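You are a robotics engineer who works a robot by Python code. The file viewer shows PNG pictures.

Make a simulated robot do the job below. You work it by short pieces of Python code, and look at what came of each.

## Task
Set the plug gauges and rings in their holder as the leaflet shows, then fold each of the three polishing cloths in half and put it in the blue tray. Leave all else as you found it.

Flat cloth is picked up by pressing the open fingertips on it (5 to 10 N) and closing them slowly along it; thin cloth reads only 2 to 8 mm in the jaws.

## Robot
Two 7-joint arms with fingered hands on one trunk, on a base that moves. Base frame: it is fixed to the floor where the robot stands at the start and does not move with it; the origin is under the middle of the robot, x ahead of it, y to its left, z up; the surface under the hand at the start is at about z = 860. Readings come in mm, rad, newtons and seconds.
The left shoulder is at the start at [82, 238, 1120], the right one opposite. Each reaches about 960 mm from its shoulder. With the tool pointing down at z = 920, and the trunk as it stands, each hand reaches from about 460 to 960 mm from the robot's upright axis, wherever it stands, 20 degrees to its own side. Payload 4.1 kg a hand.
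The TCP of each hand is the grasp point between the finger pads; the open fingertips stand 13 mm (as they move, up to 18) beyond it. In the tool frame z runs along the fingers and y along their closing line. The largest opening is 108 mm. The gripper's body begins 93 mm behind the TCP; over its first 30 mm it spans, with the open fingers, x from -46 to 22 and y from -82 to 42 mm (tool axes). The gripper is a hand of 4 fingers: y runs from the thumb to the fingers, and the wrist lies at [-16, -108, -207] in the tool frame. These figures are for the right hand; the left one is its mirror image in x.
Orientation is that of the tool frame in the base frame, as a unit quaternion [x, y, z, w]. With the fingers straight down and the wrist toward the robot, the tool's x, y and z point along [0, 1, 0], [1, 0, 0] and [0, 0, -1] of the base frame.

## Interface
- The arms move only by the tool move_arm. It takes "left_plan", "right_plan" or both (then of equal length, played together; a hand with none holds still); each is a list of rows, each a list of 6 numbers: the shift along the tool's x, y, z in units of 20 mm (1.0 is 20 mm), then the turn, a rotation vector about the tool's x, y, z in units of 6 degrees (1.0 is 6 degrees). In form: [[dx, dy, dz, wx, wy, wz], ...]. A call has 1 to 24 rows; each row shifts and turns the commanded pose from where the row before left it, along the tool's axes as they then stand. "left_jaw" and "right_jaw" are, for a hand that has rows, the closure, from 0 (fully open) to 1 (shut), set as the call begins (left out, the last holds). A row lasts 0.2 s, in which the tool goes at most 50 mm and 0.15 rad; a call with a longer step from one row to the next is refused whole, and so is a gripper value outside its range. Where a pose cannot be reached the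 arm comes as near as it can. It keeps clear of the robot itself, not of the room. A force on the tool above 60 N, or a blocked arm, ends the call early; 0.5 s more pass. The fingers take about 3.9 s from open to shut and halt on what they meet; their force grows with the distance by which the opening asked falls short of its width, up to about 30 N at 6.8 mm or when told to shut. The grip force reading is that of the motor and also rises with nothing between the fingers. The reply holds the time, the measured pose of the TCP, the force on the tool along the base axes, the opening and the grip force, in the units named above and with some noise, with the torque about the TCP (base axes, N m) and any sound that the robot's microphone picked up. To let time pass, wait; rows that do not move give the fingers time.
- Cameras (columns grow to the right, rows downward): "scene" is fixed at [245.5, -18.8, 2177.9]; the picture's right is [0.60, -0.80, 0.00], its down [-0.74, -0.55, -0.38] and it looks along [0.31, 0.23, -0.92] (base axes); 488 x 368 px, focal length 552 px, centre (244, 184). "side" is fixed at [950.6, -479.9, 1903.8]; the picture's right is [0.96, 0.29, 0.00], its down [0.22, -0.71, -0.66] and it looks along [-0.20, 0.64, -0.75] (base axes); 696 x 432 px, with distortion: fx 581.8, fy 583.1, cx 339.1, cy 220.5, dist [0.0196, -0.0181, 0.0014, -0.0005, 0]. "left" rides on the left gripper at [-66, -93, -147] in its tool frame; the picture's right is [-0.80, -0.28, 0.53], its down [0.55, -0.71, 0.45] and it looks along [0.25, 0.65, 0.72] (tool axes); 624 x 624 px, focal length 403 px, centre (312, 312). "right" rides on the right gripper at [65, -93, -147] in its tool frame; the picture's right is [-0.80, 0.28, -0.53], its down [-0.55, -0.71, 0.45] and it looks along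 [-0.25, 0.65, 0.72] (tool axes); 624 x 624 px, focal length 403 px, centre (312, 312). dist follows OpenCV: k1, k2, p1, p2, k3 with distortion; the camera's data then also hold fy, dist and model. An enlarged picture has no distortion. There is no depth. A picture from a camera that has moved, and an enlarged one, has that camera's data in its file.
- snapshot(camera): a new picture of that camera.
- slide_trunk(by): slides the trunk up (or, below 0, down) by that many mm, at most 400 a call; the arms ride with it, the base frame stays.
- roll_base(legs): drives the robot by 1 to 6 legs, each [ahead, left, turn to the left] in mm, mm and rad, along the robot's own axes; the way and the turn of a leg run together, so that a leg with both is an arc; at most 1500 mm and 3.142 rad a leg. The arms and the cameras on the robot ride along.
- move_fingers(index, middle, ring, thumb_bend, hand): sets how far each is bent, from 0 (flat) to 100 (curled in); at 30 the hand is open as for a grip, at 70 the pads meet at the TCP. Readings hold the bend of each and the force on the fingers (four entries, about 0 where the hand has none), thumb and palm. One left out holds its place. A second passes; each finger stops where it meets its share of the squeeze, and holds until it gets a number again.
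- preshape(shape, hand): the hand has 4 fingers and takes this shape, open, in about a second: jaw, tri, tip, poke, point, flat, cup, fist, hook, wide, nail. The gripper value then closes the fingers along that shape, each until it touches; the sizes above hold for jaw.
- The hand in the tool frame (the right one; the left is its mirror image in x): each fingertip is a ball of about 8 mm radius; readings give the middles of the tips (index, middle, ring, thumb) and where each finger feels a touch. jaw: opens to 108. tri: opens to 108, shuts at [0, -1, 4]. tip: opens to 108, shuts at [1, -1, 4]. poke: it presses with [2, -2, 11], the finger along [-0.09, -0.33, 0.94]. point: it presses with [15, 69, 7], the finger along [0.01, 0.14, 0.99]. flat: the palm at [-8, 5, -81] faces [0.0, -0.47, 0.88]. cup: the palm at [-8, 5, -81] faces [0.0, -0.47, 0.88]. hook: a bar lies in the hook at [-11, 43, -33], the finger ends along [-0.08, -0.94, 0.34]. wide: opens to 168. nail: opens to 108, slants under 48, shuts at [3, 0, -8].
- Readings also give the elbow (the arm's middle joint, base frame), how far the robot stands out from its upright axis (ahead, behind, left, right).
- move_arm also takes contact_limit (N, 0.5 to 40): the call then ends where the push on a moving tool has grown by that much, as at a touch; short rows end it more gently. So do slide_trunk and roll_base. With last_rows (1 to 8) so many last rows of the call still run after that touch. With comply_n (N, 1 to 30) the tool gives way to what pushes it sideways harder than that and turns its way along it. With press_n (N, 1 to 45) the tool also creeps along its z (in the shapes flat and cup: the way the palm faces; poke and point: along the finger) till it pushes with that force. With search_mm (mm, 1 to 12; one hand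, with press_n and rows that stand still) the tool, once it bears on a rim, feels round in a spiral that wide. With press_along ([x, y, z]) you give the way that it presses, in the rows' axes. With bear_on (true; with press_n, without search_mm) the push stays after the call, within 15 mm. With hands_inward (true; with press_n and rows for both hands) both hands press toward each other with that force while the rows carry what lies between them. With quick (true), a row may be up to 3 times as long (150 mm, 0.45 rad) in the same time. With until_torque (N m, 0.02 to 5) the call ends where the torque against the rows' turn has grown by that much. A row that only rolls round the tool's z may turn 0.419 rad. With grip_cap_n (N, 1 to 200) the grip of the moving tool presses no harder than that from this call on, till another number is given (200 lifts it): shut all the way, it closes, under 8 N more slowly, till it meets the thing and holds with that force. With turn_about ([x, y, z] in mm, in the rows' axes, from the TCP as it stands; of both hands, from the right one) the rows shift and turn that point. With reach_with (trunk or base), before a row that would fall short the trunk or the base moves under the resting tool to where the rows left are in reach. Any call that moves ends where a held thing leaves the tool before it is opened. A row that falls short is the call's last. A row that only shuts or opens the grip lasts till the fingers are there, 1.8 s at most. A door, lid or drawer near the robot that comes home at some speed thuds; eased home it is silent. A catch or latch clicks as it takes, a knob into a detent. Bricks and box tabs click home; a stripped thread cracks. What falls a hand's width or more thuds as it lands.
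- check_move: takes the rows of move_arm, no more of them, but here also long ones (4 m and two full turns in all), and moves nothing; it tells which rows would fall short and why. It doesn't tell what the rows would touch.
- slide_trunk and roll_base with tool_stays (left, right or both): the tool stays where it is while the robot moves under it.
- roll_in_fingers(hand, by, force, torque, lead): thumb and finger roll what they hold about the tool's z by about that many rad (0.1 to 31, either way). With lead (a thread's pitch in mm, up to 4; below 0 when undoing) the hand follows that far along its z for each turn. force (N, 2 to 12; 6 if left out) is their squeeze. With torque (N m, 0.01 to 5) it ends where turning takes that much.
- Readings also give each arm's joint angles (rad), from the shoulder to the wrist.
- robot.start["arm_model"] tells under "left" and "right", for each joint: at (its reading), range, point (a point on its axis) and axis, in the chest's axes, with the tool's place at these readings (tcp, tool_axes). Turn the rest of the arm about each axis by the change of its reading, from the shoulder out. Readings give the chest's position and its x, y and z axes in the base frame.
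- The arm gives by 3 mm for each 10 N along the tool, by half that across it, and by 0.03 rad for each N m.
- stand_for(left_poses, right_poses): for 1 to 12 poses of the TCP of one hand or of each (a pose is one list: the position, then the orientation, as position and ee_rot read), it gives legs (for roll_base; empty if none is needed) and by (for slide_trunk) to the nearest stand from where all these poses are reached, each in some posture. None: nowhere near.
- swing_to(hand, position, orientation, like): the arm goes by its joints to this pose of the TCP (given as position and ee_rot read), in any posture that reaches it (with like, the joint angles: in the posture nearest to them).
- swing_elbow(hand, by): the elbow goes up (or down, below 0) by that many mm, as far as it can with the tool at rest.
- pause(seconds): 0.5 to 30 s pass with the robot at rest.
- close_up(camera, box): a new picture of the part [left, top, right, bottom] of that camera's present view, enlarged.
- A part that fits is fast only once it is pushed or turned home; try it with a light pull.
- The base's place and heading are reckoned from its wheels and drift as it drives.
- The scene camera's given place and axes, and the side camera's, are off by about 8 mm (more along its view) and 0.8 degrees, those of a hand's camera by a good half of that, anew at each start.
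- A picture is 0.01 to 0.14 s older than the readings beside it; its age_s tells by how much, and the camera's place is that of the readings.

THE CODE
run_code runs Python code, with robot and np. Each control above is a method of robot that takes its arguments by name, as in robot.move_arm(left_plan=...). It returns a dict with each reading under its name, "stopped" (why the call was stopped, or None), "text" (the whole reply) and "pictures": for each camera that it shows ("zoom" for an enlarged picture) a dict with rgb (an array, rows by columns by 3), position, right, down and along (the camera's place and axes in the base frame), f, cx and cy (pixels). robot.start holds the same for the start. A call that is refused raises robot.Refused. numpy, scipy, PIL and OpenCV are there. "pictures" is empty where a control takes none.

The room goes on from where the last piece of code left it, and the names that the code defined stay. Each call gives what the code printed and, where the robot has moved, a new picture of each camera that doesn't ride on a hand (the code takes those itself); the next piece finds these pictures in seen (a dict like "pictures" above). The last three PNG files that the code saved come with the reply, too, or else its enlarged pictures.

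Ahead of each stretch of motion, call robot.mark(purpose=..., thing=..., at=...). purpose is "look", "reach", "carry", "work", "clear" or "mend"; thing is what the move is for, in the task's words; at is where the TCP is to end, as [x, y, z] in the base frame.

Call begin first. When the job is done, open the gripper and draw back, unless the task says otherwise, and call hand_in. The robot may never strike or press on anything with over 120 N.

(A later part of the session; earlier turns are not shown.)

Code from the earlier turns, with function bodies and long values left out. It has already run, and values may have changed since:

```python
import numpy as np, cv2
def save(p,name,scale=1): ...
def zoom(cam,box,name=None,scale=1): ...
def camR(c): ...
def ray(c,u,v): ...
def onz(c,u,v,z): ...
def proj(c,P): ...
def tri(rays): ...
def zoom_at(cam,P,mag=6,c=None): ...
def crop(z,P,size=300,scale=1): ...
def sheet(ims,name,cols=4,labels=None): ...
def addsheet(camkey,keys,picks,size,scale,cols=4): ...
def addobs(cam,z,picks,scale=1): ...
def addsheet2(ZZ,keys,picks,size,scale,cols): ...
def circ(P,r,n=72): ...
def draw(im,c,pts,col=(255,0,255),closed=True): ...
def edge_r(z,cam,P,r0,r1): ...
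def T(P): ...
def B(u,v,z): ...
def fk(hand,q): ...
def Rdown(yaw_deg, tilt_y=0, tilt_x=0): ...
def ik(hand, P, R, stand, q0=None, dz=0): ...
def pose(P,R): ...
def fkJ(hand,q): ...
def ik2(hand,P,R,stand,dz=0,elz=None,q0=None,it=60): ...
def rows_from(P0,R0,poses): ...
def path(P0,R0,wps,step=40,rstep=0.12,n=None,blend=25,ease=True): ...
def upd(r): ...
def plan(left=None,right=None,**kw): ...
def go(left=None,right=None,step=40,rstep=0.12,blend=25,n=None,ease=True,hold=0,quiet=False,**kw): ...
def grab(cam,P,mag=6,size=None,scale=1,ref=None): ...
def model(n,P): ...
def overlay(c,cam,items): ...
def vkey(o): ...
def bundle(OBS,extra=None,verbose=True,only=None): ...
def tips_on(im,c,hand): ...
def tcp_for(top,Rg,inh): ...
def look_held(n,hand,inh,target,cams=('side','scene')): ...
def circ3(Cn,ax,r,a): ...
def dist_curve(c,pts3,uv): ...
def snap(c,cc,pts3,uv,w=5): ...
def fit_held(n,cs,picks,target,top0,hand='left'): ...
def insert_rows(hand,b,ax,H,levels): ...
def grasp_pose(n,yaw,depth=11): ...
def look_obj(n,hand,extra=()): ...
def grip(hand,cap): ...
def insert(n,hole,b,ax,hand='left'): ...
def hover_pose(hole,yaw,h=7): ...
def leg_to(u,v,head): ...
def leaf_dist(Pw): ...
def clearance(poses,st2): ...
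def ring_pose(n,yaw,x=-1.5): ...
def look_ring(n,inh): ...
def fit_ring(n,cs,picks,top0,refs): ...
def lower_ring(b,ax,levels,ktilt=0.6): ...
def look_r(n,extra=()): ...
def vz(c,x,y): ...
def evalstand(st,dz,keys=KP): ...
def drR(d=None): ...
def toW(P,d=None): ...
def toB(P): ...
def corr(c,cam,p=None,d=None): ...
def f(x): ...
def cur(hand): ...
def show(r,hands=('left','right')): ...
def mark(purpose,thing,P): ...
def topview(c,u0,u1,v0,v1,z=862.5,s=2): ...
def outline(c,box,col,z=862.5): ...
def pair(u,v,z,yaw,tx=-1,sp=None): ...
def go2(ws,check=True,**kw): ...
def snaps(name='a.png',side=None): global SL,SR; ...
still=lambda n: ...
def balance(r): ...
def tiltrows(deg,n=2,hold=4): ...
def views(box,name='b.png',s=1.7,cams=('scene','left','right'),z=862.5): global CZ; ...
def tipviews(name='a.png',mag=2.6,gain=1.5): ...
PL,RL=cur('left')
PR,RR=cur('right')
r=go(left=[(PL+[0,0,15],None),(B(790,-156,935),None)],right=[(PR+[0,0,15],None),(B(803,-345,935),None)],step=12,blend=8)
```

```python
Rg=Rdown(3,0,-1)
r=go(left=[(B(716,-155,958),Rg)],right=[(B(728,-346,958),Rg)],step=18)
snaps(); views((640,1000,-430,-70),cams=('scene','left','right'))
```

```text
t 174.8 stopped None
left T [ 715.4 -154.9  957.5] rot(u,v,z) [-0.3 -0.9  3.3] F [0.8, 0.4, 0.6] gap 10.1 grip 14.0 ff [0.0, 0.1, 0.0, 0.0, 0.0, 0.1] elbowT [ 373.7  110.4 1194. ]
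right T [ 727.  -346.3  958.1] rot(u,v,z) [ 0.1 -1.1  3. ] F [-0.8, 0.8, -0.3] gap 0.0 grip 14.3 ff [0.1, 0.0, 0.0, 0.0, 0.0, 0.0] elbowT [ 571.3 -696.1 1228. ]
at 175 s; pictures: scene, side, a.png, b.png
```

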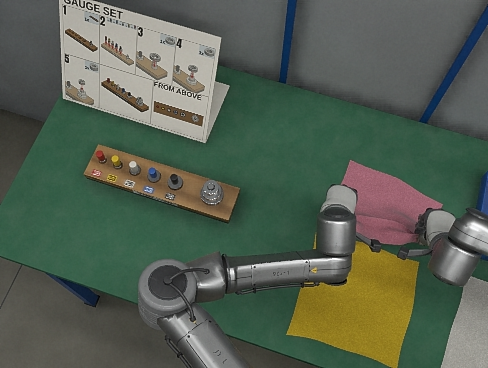

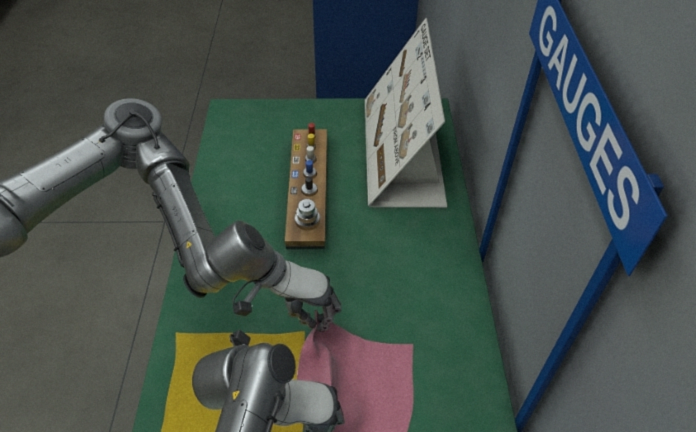

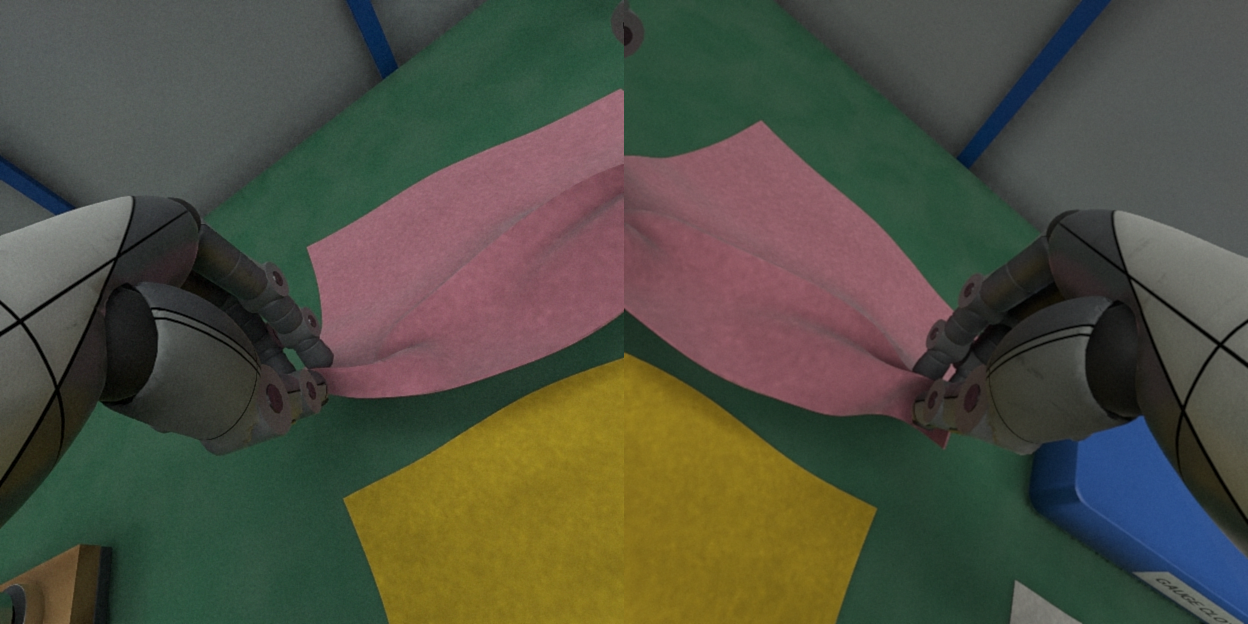

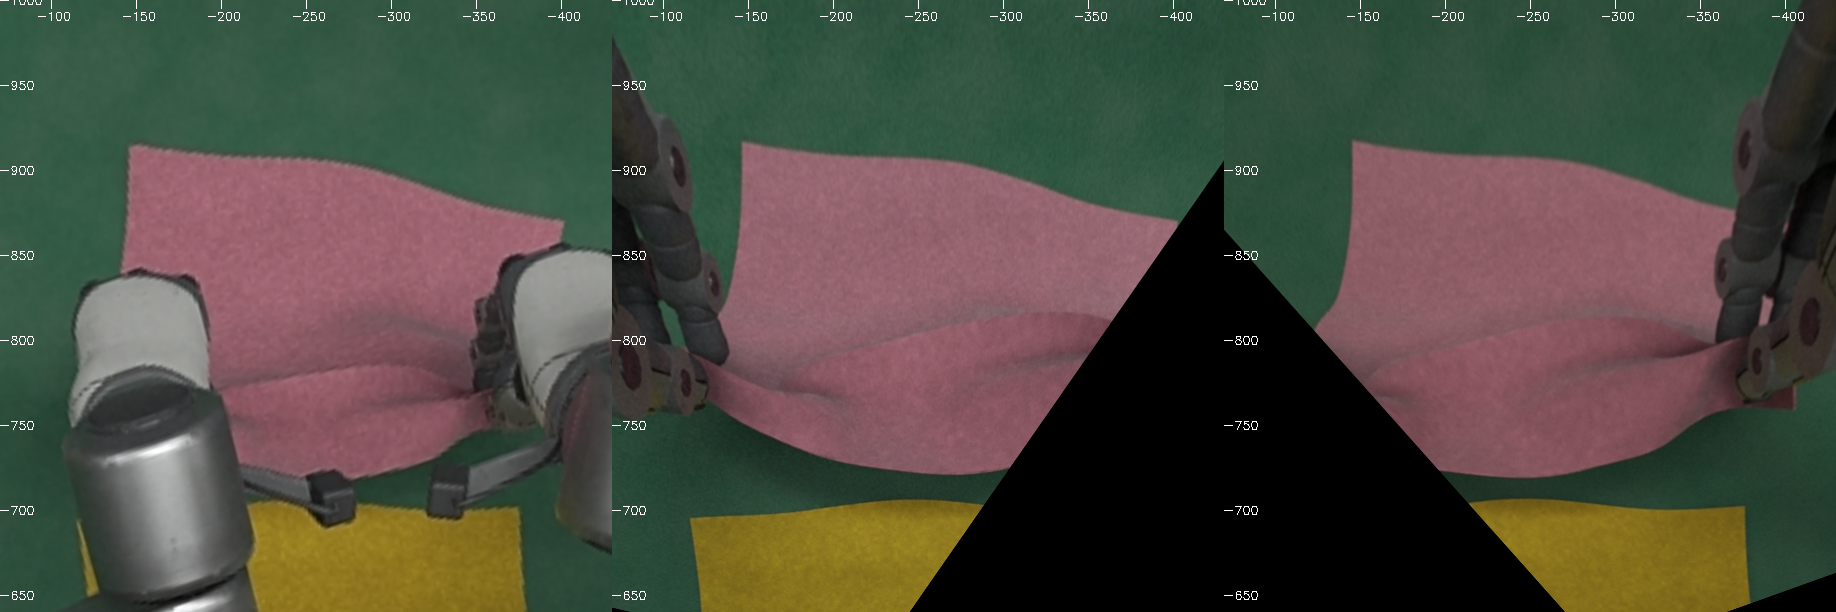

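```python
Rg=Rdown(-8,0,-1)
WL=[(B(765,-155,962),Rdown(0,0,-1)),(B(825,-162,946),Rdown(-5,0,-1)),(B(860,-168,912),Rg),(B(874,-170,888),Rg)]
WR=[(B(738,-347,936),Rdown(0,0,-1)),(B(772,-352,926),Rdown(-5,0,-1)),(B(798,-356,905),Rg),(B(809,-358,888),Rg)]
print(robot.check_move(**plan(left=WL,right=WR,step=16,blend=15))['text'])
r=go(left=WL,right=WR,step=16,blend=15)
snaps(); views((640,1000,-430,-70),cams=('scene','left','right')); zoom('side',[270,290,490,432],'c.png',1.5)
```

```text
every row is in reach
left fingertips at the last pose, as now bent (base frame): [[897.0, 95.0, 884.0], [893.0, 114.0, 887.0], [868.0, 127.0, 959.0], [880.0, 99.0, 888.0]]
right fingertips at the last pose, as now bent (base frame): [[883.0, -85.0, 885.0], [883.0, -103.0, 884.0], [872.0, -123.0, 959.0], [867.0, -94.0, 884.0]]
t 178.2 stopped None
left T [ 874.4 -170.9  888.4] rot(u,v,z) [ 0.2 -0.7 -8. ] F [-0.8, 0.0, 1.9] gap 10.1 grip 14.1 ff [0.1, 0.1, 0.0, 0.1, 0.1, 0.0] elbowT [ 465.1   24.2 1146. ]
right T [ 809.7 -356.9  887.7] rot(u,v,z) [-0.2 -1.  -7.5] F [-2.4, 1.0, 1.7] gap 0.0 grip 13.8 ff [0.1, 0.0, 0.0, 0.0, 0.0, 0.0] elbowT [ 565.5 -654.5 1186. ]
at 178 s; pictures: scene, side, a.png, b.png, c.png
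```

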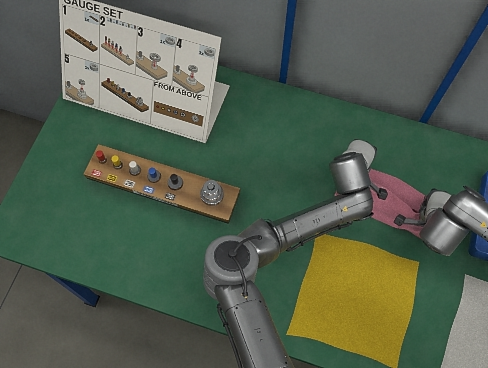

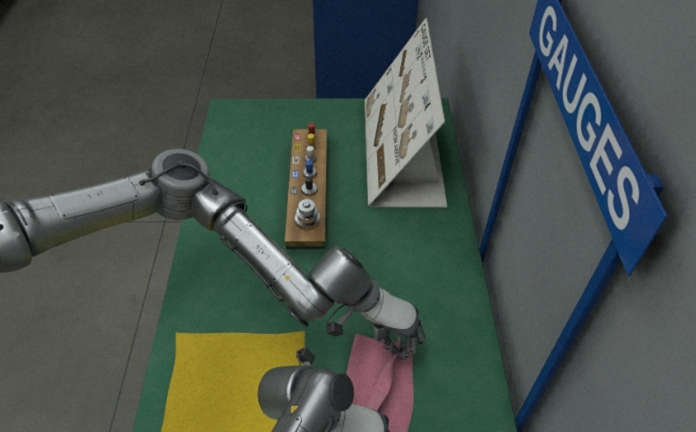

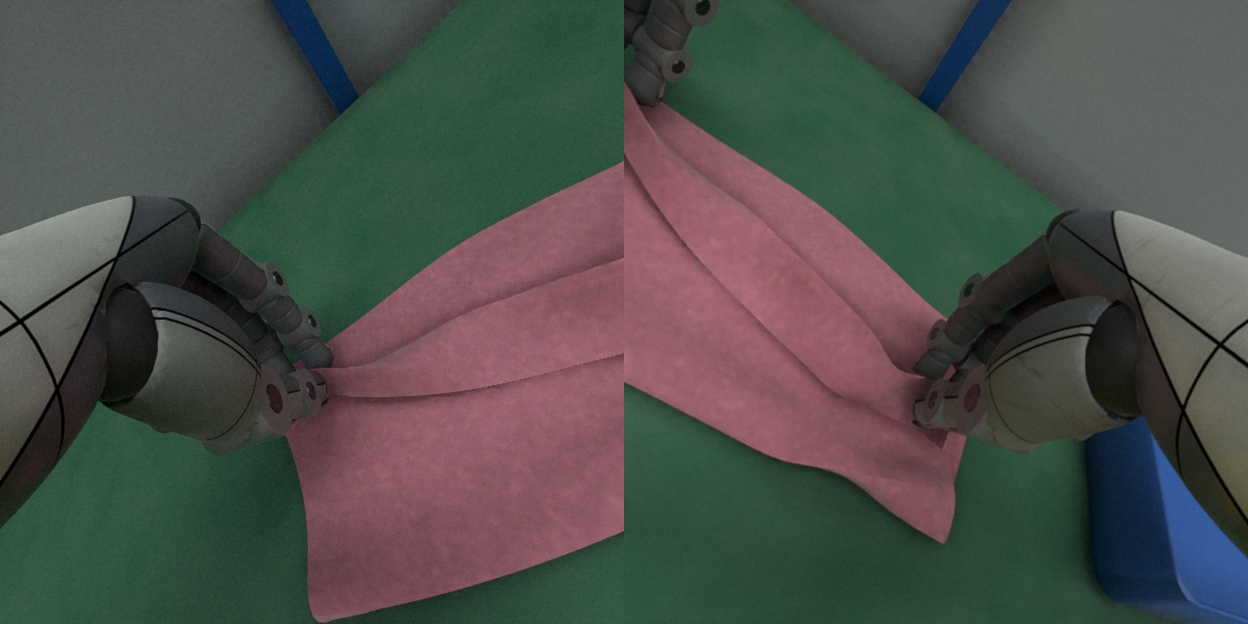

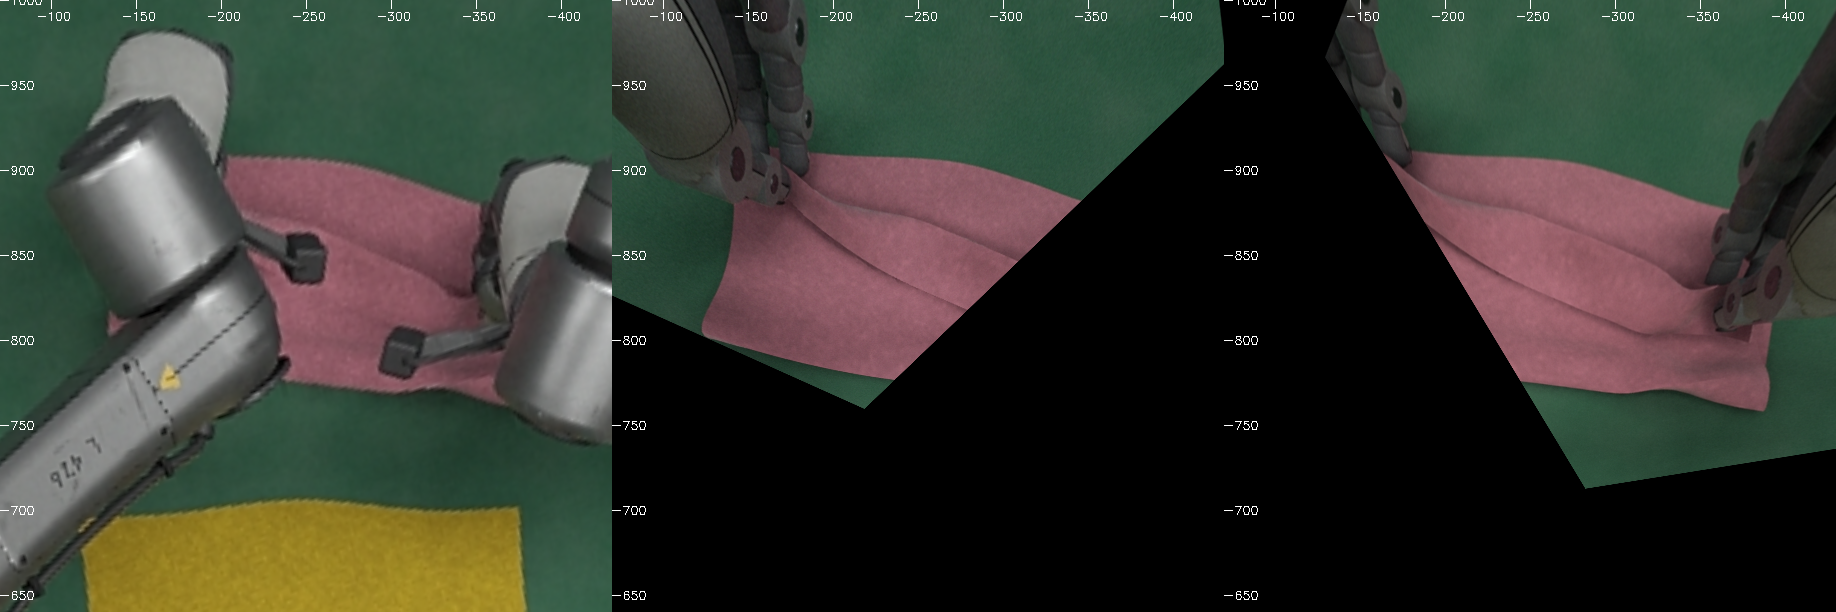

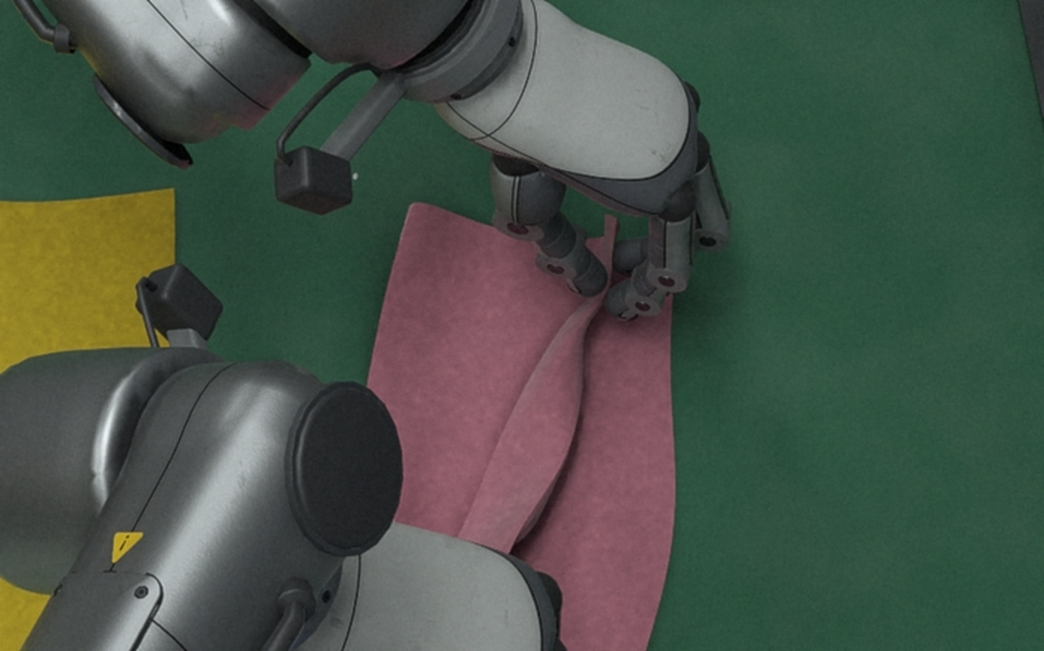

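```python
n=11; rows=[[0,-2.6/20,0,0,0,0] for _ in range(n)]+still(1)
r=upd(robot.move_arm(left_plan=rows,right_plan=rows,left_jaw=0.38,right_jaw=0.38)); show(r); print(r['left_fingertips'],r['right_fingertips'])
snaps(); zoom('side',[290,300,460,432],'c.png',1.5)
```

```text
t 181.0 stopped None
left T [ 845.5 -165.9  888.2] rot(u,v,z) [ 0.2 -0.9 -8. ] F [0.2, 0.3, 0.4] gap 64.9 grip 0.0 ff [0.0, 0.0, 0.0, 0.1, 0.0, 0.0] elbowT [ 446.4   44.8 1145. ]
right T [ 781.4 -353.4  887.3] rot(u,v,z) [-0.2 -1.  -7.5] F [-1.2, -1.7, 0.0] gap 67.6 grip 0.0 ff [0.0, 0.0, 0.0, 0.0, 0.1, 0.1] elbowT [ 566.6 -661.1 1188. ]
[[-9.0, 40.9, 5.0], [10.0, 41.2, 5.3], [26.3, -7.6, -60.3], [4.3, -41.0, 3.7]] [[9.3, 41.7, 3.6], [-9.3, 42.3, 3.9], [-26.5, -7.5, -60.3], [-4.4, -40.8, 2.3]]
at 181 s; pictures: scene, side, a.png, c.png
```

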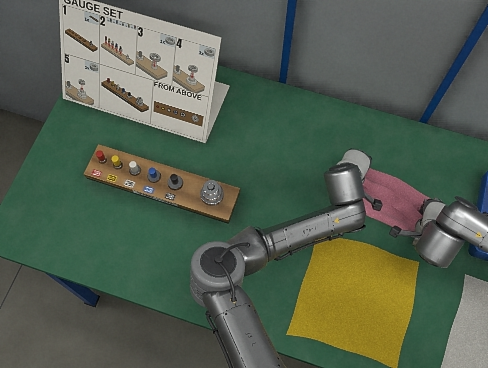

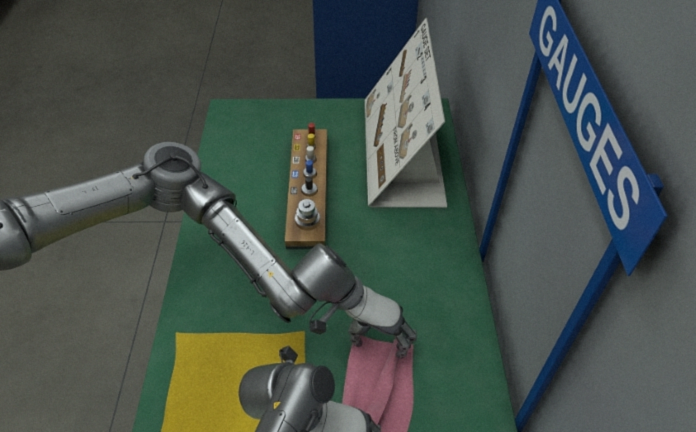

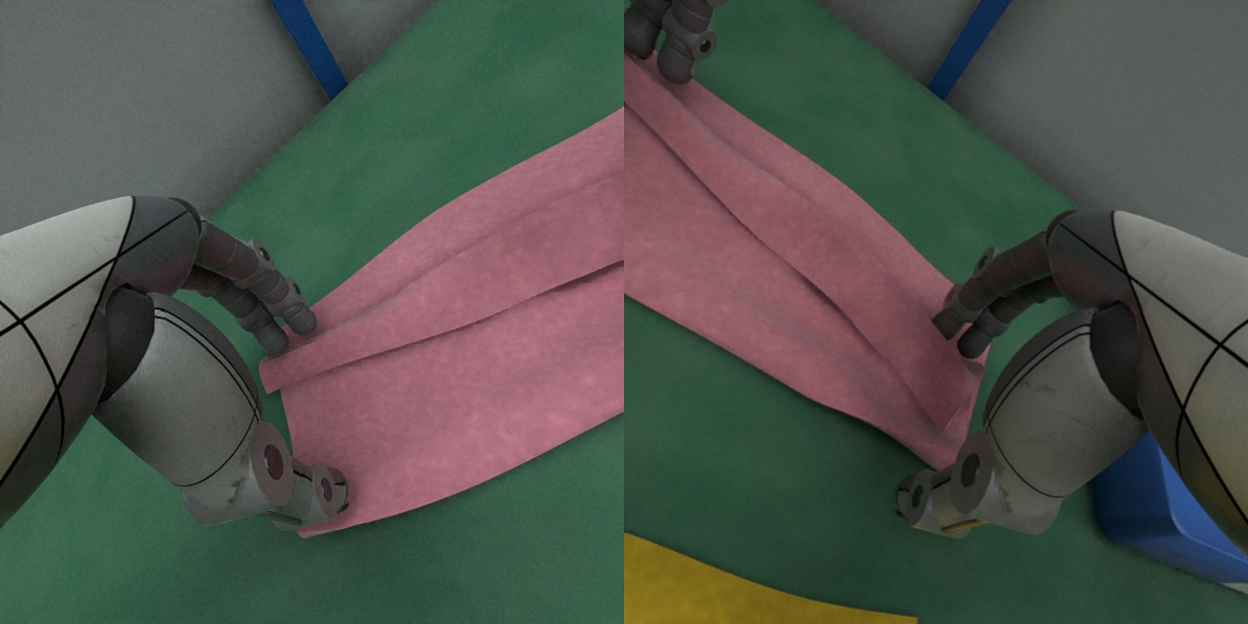

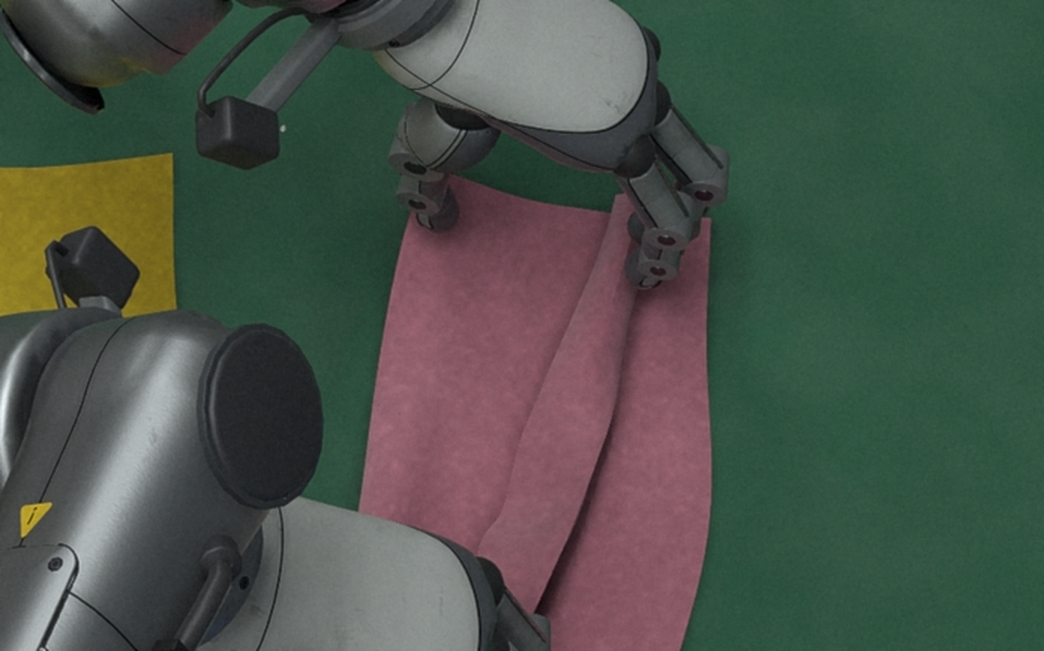

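```python
views((700,960,-430,-90),s=1.85,cams=('side','left','right'),z=868)
c=grab('right',B(790,-350,868),mag=2.2); save(c,'a.png',1.3)
```

```text
at 181 s; pictures: b.png, a.png
```

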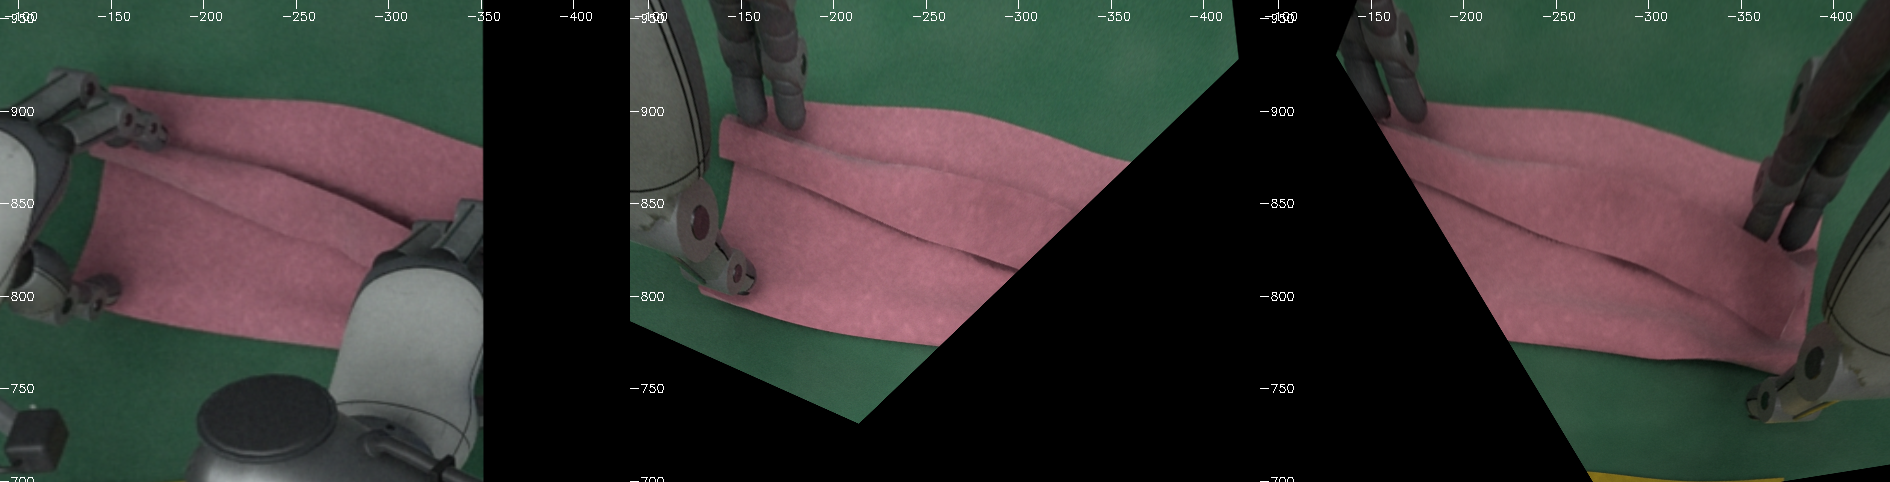

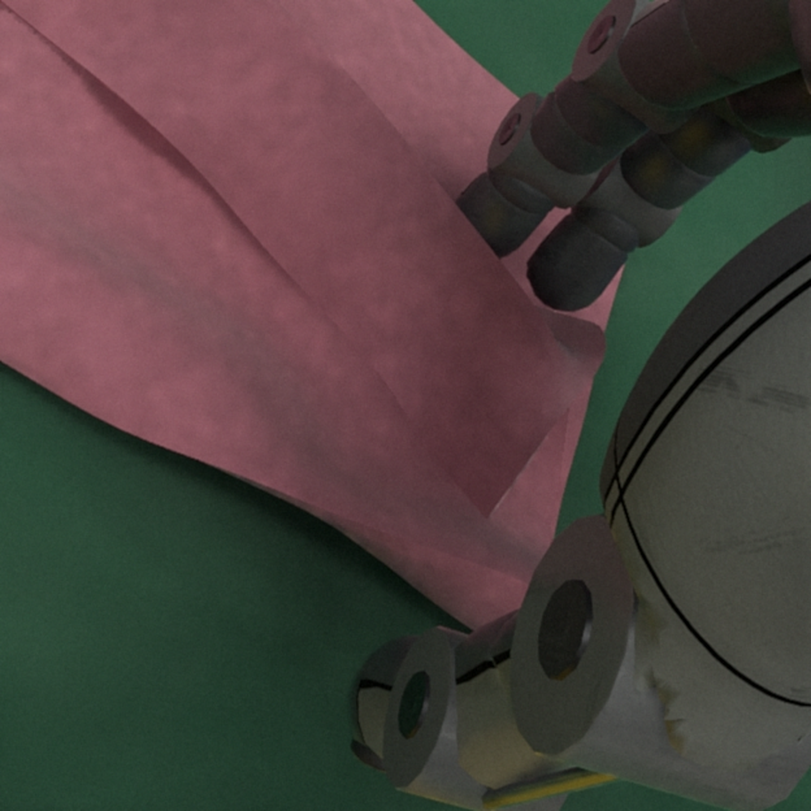

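```python
PL,RL=cur('left'); PR,RR=cur('right')
tL=B(800,-159,883); tR=B(770,-349,883); RgL=Rdown(-12,0,-1.3); RgR=Rdown(-8,0,-1.3)
mark('reach','fold of the pink polishing cloth',tR)
r=go(left=[(PL+[0,0,28],None)],right=[(PR+[0,0,30],None)],step=14,quiet=True)
r=go(left=[(tL+[0,0,28],RgL)],right=[(tR+[0,0,28],RgR)],n=5,hold=2,left_jaw=0.76,right_jaw=0.78)
print(r['left_fingertips'],r['right_fingertips'])
views((700,960,-430,-90),s=1.85,cams=('scene',),z=866,name='c.png')
snaps(); views((700,960,-430,-90),s=1.85,cams=('side','left','right'),z=866)
```

```text
t 184.0 stopped None
left T [ 799.4 -158.3  911. ] rot(u,v,z) [ -0.1  -1.5 -12.4] F [-0.5, 0.8, 0.7] gap 24.4 grip 0.0 ff [0.0, 0.0, 0.0, 0.0, 0.0, 0.1] elbowT [ 413.2   79.2 1166.1]
right T [ 770.1 -348.6  911.2] rot(u,v,z) [ 0.2 -1.3 -8. ] F [-3.1, -0.5, 0.3] gap 24.4 grip 0.0 ff [0.0, 0.0, 0.0, 0.1, 0.0, 0.0] elbowT [ 567.6 -664.6 1199. ]
[[-9.1, 20.5, 4.7], [9.5, 19.1, 3.4], [26.3, -7.6, -60.3], [0.8, -21.0, 3.7]] [[9.4, 18.9, 4.2], [-8.4, 18.8, 3.6], [-26.5, -7.5, -60.3], [-0.7, -19.1, 3.8]]
at 184 s; pictures: scene, side, c.png, a.png, b.png
```

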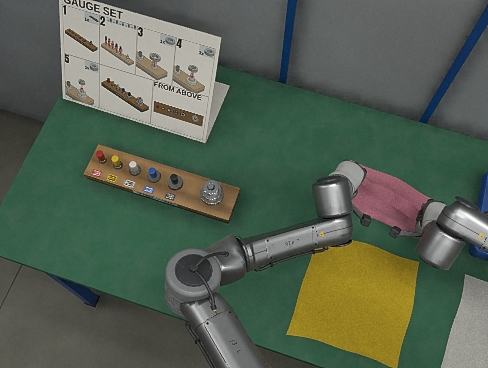

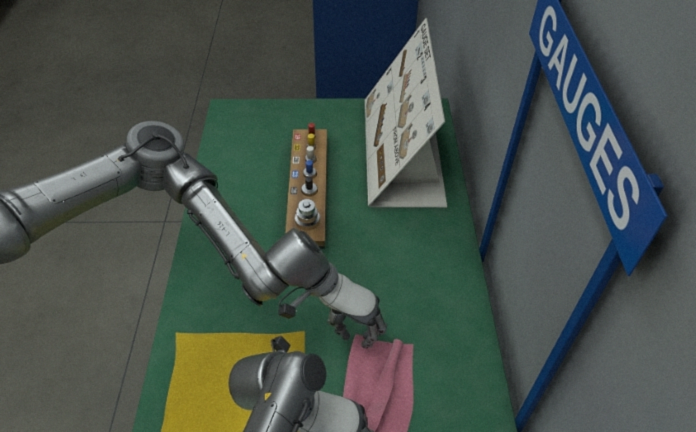

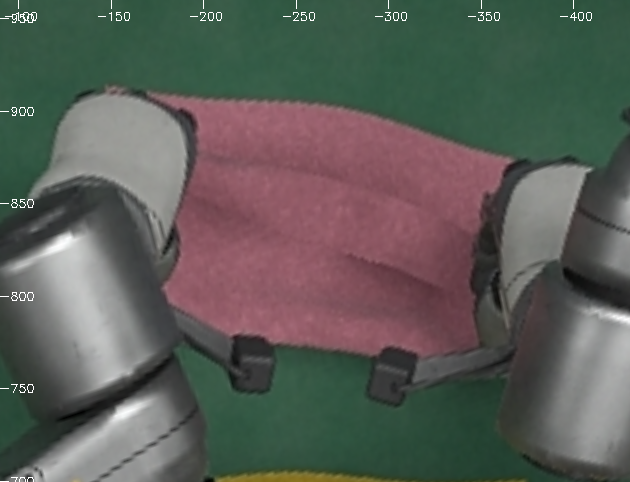

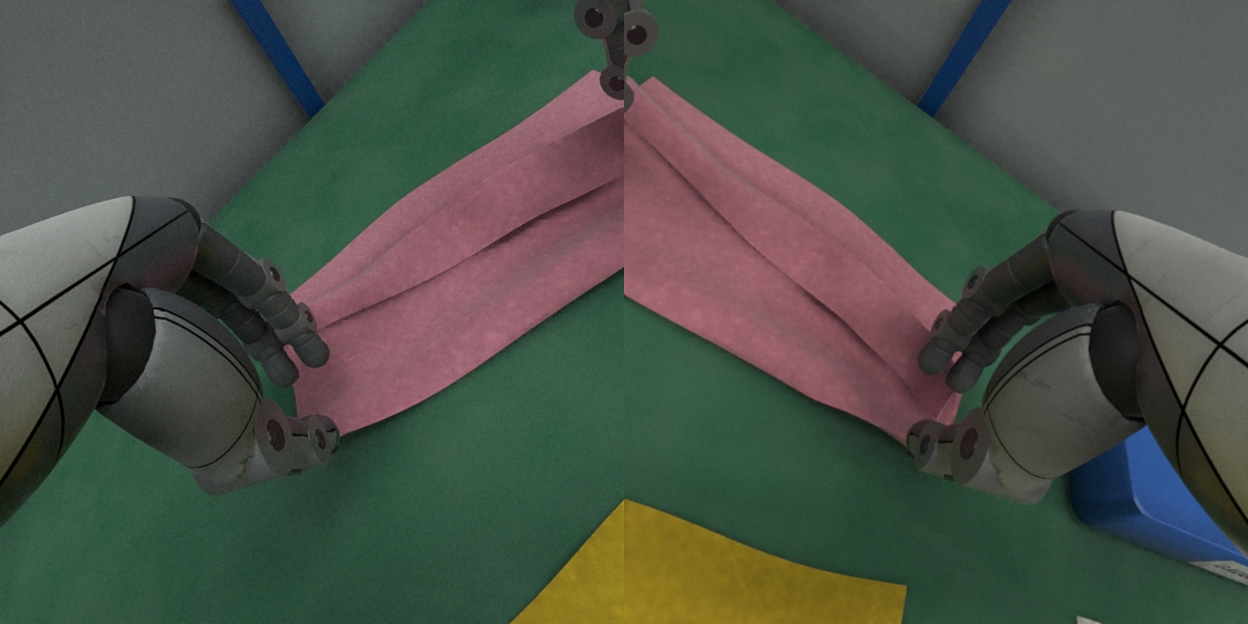

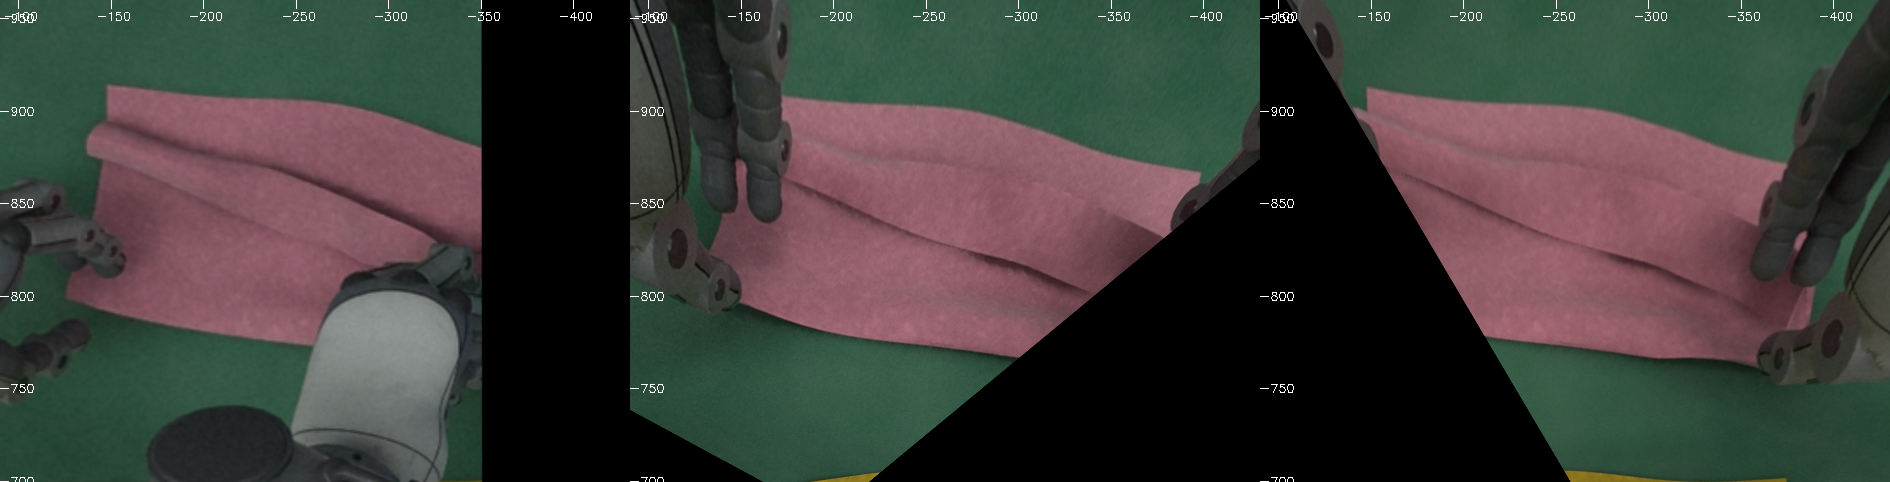

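```python
tL=B(799,-159,879); tR=B(770.5,-338,879)
r=go(left=[(tL,RgL)],right=[(tR+[0,0,14],RgR),(tR,RgR)],step=12,blend=6)
M0={h:np.array(r[h+'_moment']) for h in('left','right')}; F0={h:np.array(r[h+'_force']) for h in('left','right')}
mark('work','fold of the pink polishing cloth',tR-[0,0,5])
r=upd(robot.move_arm(left_plan=still(8),right_plan=still(8),press_n=5.5)); show(r); balance(r)
r=upd(robot.move_arm(left_plan=still(9),right_plan=still(9),press_n=5,left_jaw=1.0,right_jaw=1.0,grip_cap_n=14)); show(r); balance(r)
tipviews(); snaps('b.png')
```

```text
t 185.3 stopped None
left T [ 798.9 -159.7  879.1] rot(u,v,z) [ -0.1  -1.2 -11.8] F [-0.5, -0.2, -0.7] gap 24.6 grip 0.0 ff [0.0, 0.0, 0.0, 0.0, 0.0, 0.1] elbowT [ 413.9   74.8 1150. ]
right T [ 771.1 -338.   878.6] rot(u,v,z) [-0.3 -1.4 -8. ] F [-1.5, 1.6, 1.1] gap 24.8 grip 0.1 ff [0.0, 0.0, 0.1, 0.0, 0.1, 0.1] elbowT [ 563.8 -646.6 1181. ]
t 187.1 stopped None
left T [ 799.8 -159.6  873.8] rot(u,v,z) [ -0.2  -1.5 -11.9] F [-1.0, -0.3, 4.9] gap 26.0 grip 0.1 ff [0.0, 0.0, 0.0, 0.0, 1.6, 0.1] elbowT [ 413.3   72.9 1145. ]
right T [ 770.6 -338.2  873.4] rot(u,v,z) [-0.2 -1.4 -8. ] F [-1.0, 3.0, 3.3] gap 25.1 grip 0.0 ff [0.0, 0.0, 0.1, 0.0, 1.1, 0.1] elbowT [ 562.8 -646.3 1178. ]
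left dF [-0.5 -0.1  5.6] dM [0.03, -0.05, -0.05] centre of push (u) 9 [[-8.7, 20.2, 3.9], [9.0, 20.1, 4.4], [26.3, -7.6, -60.3], [0.7, -21.2, 3.6]] [None, None, None, [-3.1, -23.8, 13.5]]
right dF [0.5 1.4 2.2] dM [-0.16, 0.05, -0.05] centre of push (u) -23 [[8.7, 20.2, 4.5], [-9.1, 19.9, 3.8], [-26.5, -7.5, -60.3], [-0.5, -20.1, 3.2]] [None, None, None, [3.4, -23.0, 14.0]]
t 191.6 stopped None
left T [ 800.6 -159.9  874.3] rot(u,v,z) [ -0.3  -1.7 -11.8] F [0.2, 0.0, 4.7] gap 0.0 grip 13.5 ff [0.0, 0.0, 0.1, 0.0, 0.1, 0.0] elbowT [ 414.2   72.6 1145. ]
right T [ 772.3 -338.9  873.9] rot(u,v,z) [-0.3 -1.5 -8. ] F [1.1, 1.9, 4.9] gap 0.0 grip 13.8 ff [0.1, 0.1, 0.0, 0.0, 0.0, 0.0] elbowT [ 563.1 -645.3 1179. ]
left dF [0.7 0.2 5.4] dM [0.0, 0.01, -0.02] centre of push (u) -2 [[-11.1, 9.2, 5.2], [9.9, 9.3, 2.6], [26.7, -3.8, -71.0], [-0.4, -5.1, 4.3]] None
right dF [2.6 0.3 3.8] dM [-0.23, -0.06, -0.17] centre of push (u) 15 [[9.2, 8.0, 3.3], [-9.0, 4.9, 4.2], [-28.3, -3.5, -70.9], [0.6, -7.6, 3.2]] None
at 192 s; pictures: scene, side, a.png, b.png
```

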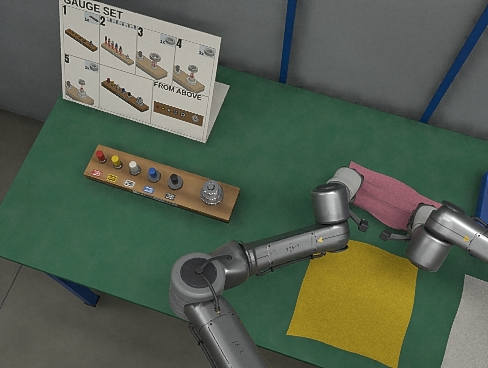

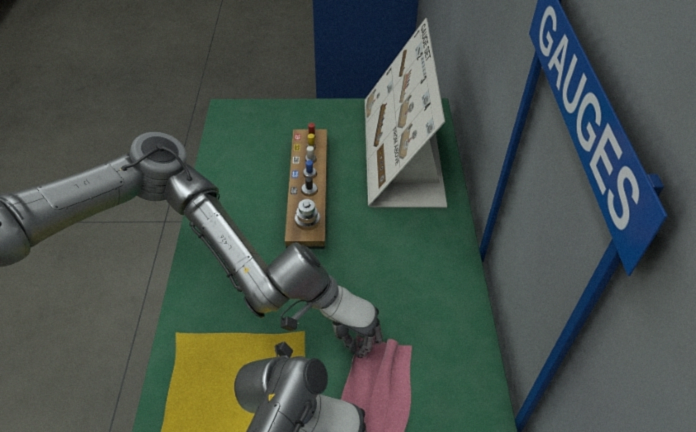

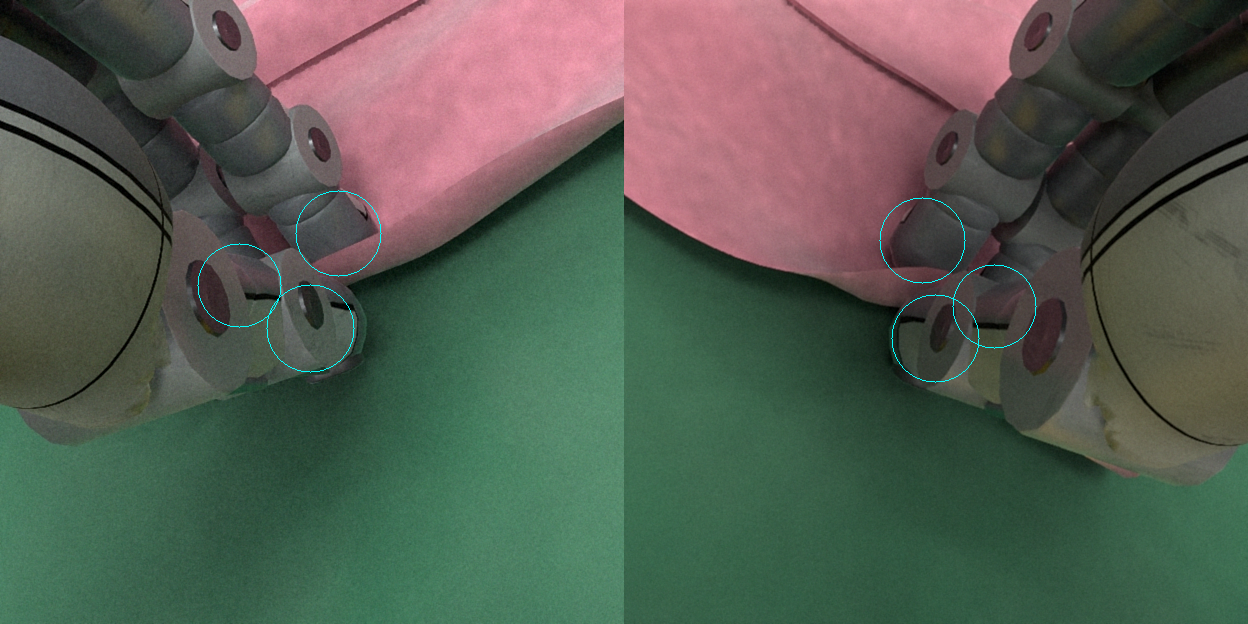

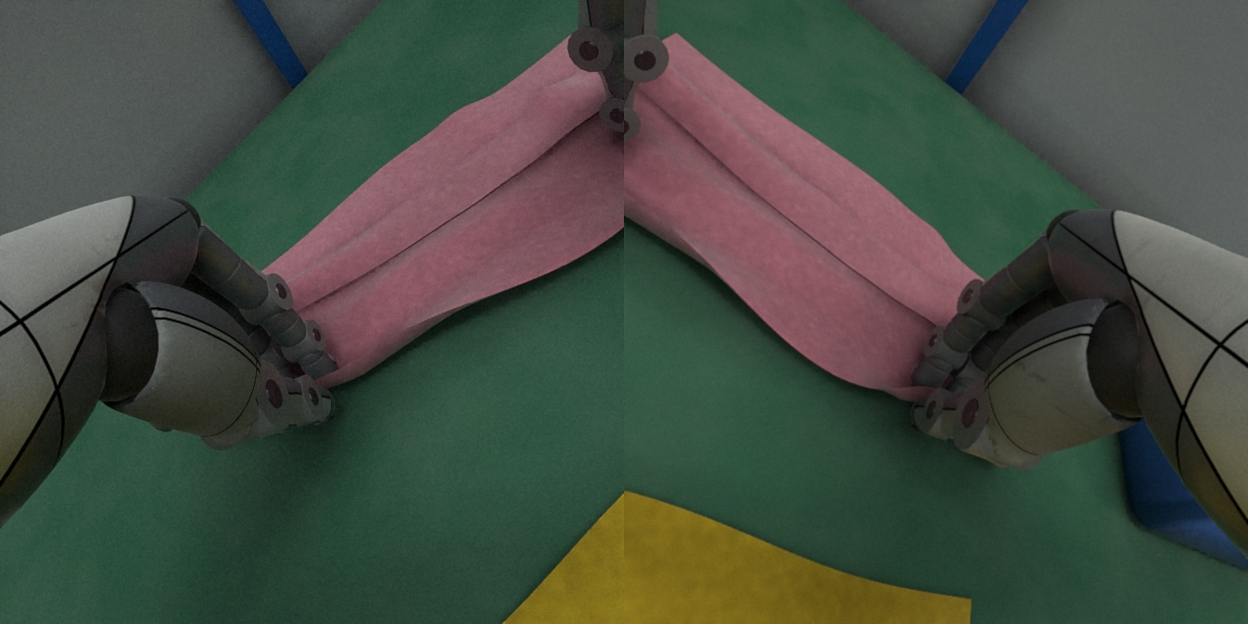

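```python
PL,RL=cur('left'); PR,RR=cur('right'); dsp=np.linalg.norm(PL-PR); print(dsp)
mark('carry','pink polishing cloth',B(825,-751,885))
def pairc(u,v,z,yaw,sp,tx=-1): return pair(u,v,z,yaw,tx,sp)
c=T((PL+PR)/2); yaw0=np.degrees(np.arctan2(-(T(PL-PR)[0]),T(PL-PR)[1])); print(c,yaw0)
ws=[pairc(c[0]+3,c[1],895,yaw0,dsp/2),pairc(c[0]+35,c[1],975,yaw0,dsp/2),pairc(c[0]+50,c[1]-10,1050,-4,dsp/2)]
r=go2(ws,step=20,blend=12); print(r['left_fingertips'],r['right_fingertips'])
snaps(); zoom('side',[290,240,490,432],'c.png',1.5); zoom('scene',[300,110,488,260],'b.png',1.8)
```

```text
181.21903873489674
[ 786.5 -249.4  874.1] -8.989325927782934
t 194.5 stopped None
left T [ 842.3 -169.  1046.4] rot(u,v,z) [ 0.4 -0.9 -4.3] F [0.2, -0.5, 1.8] gap 0.0 grip 14.2 ff [0.1, 0.0, 0.1, 0.0, 0.0, 0.1] elbowT [ 450.9   55.9 1231. ]
right T [ 829.5 -349.7 1047.6] rot(u,v,z) [ 0.  -1.  -4.4] F [-0.7, 2.7, 0.2] gap 0.0 grip 14.2 ff [0.1, 0.0, 0.0, 0.0, 0.1, 0.0] elbowT [ 569.7 -661.  1271. ]
[[-11.1, 9.2, 5.0], [9.9, 9.3, 2.6], [26.7, -3.8, -71.0], [-1.7, -4.1, 4.3]] [[9.2, 8.0, 3.3], [-8.3, 3.7, 5.2], [-28.3, -3.5, -70.9], [0.6, -7.6, 3.2]]
at 196 s; pictures: scene, side, a.png, c.png, b.png
```

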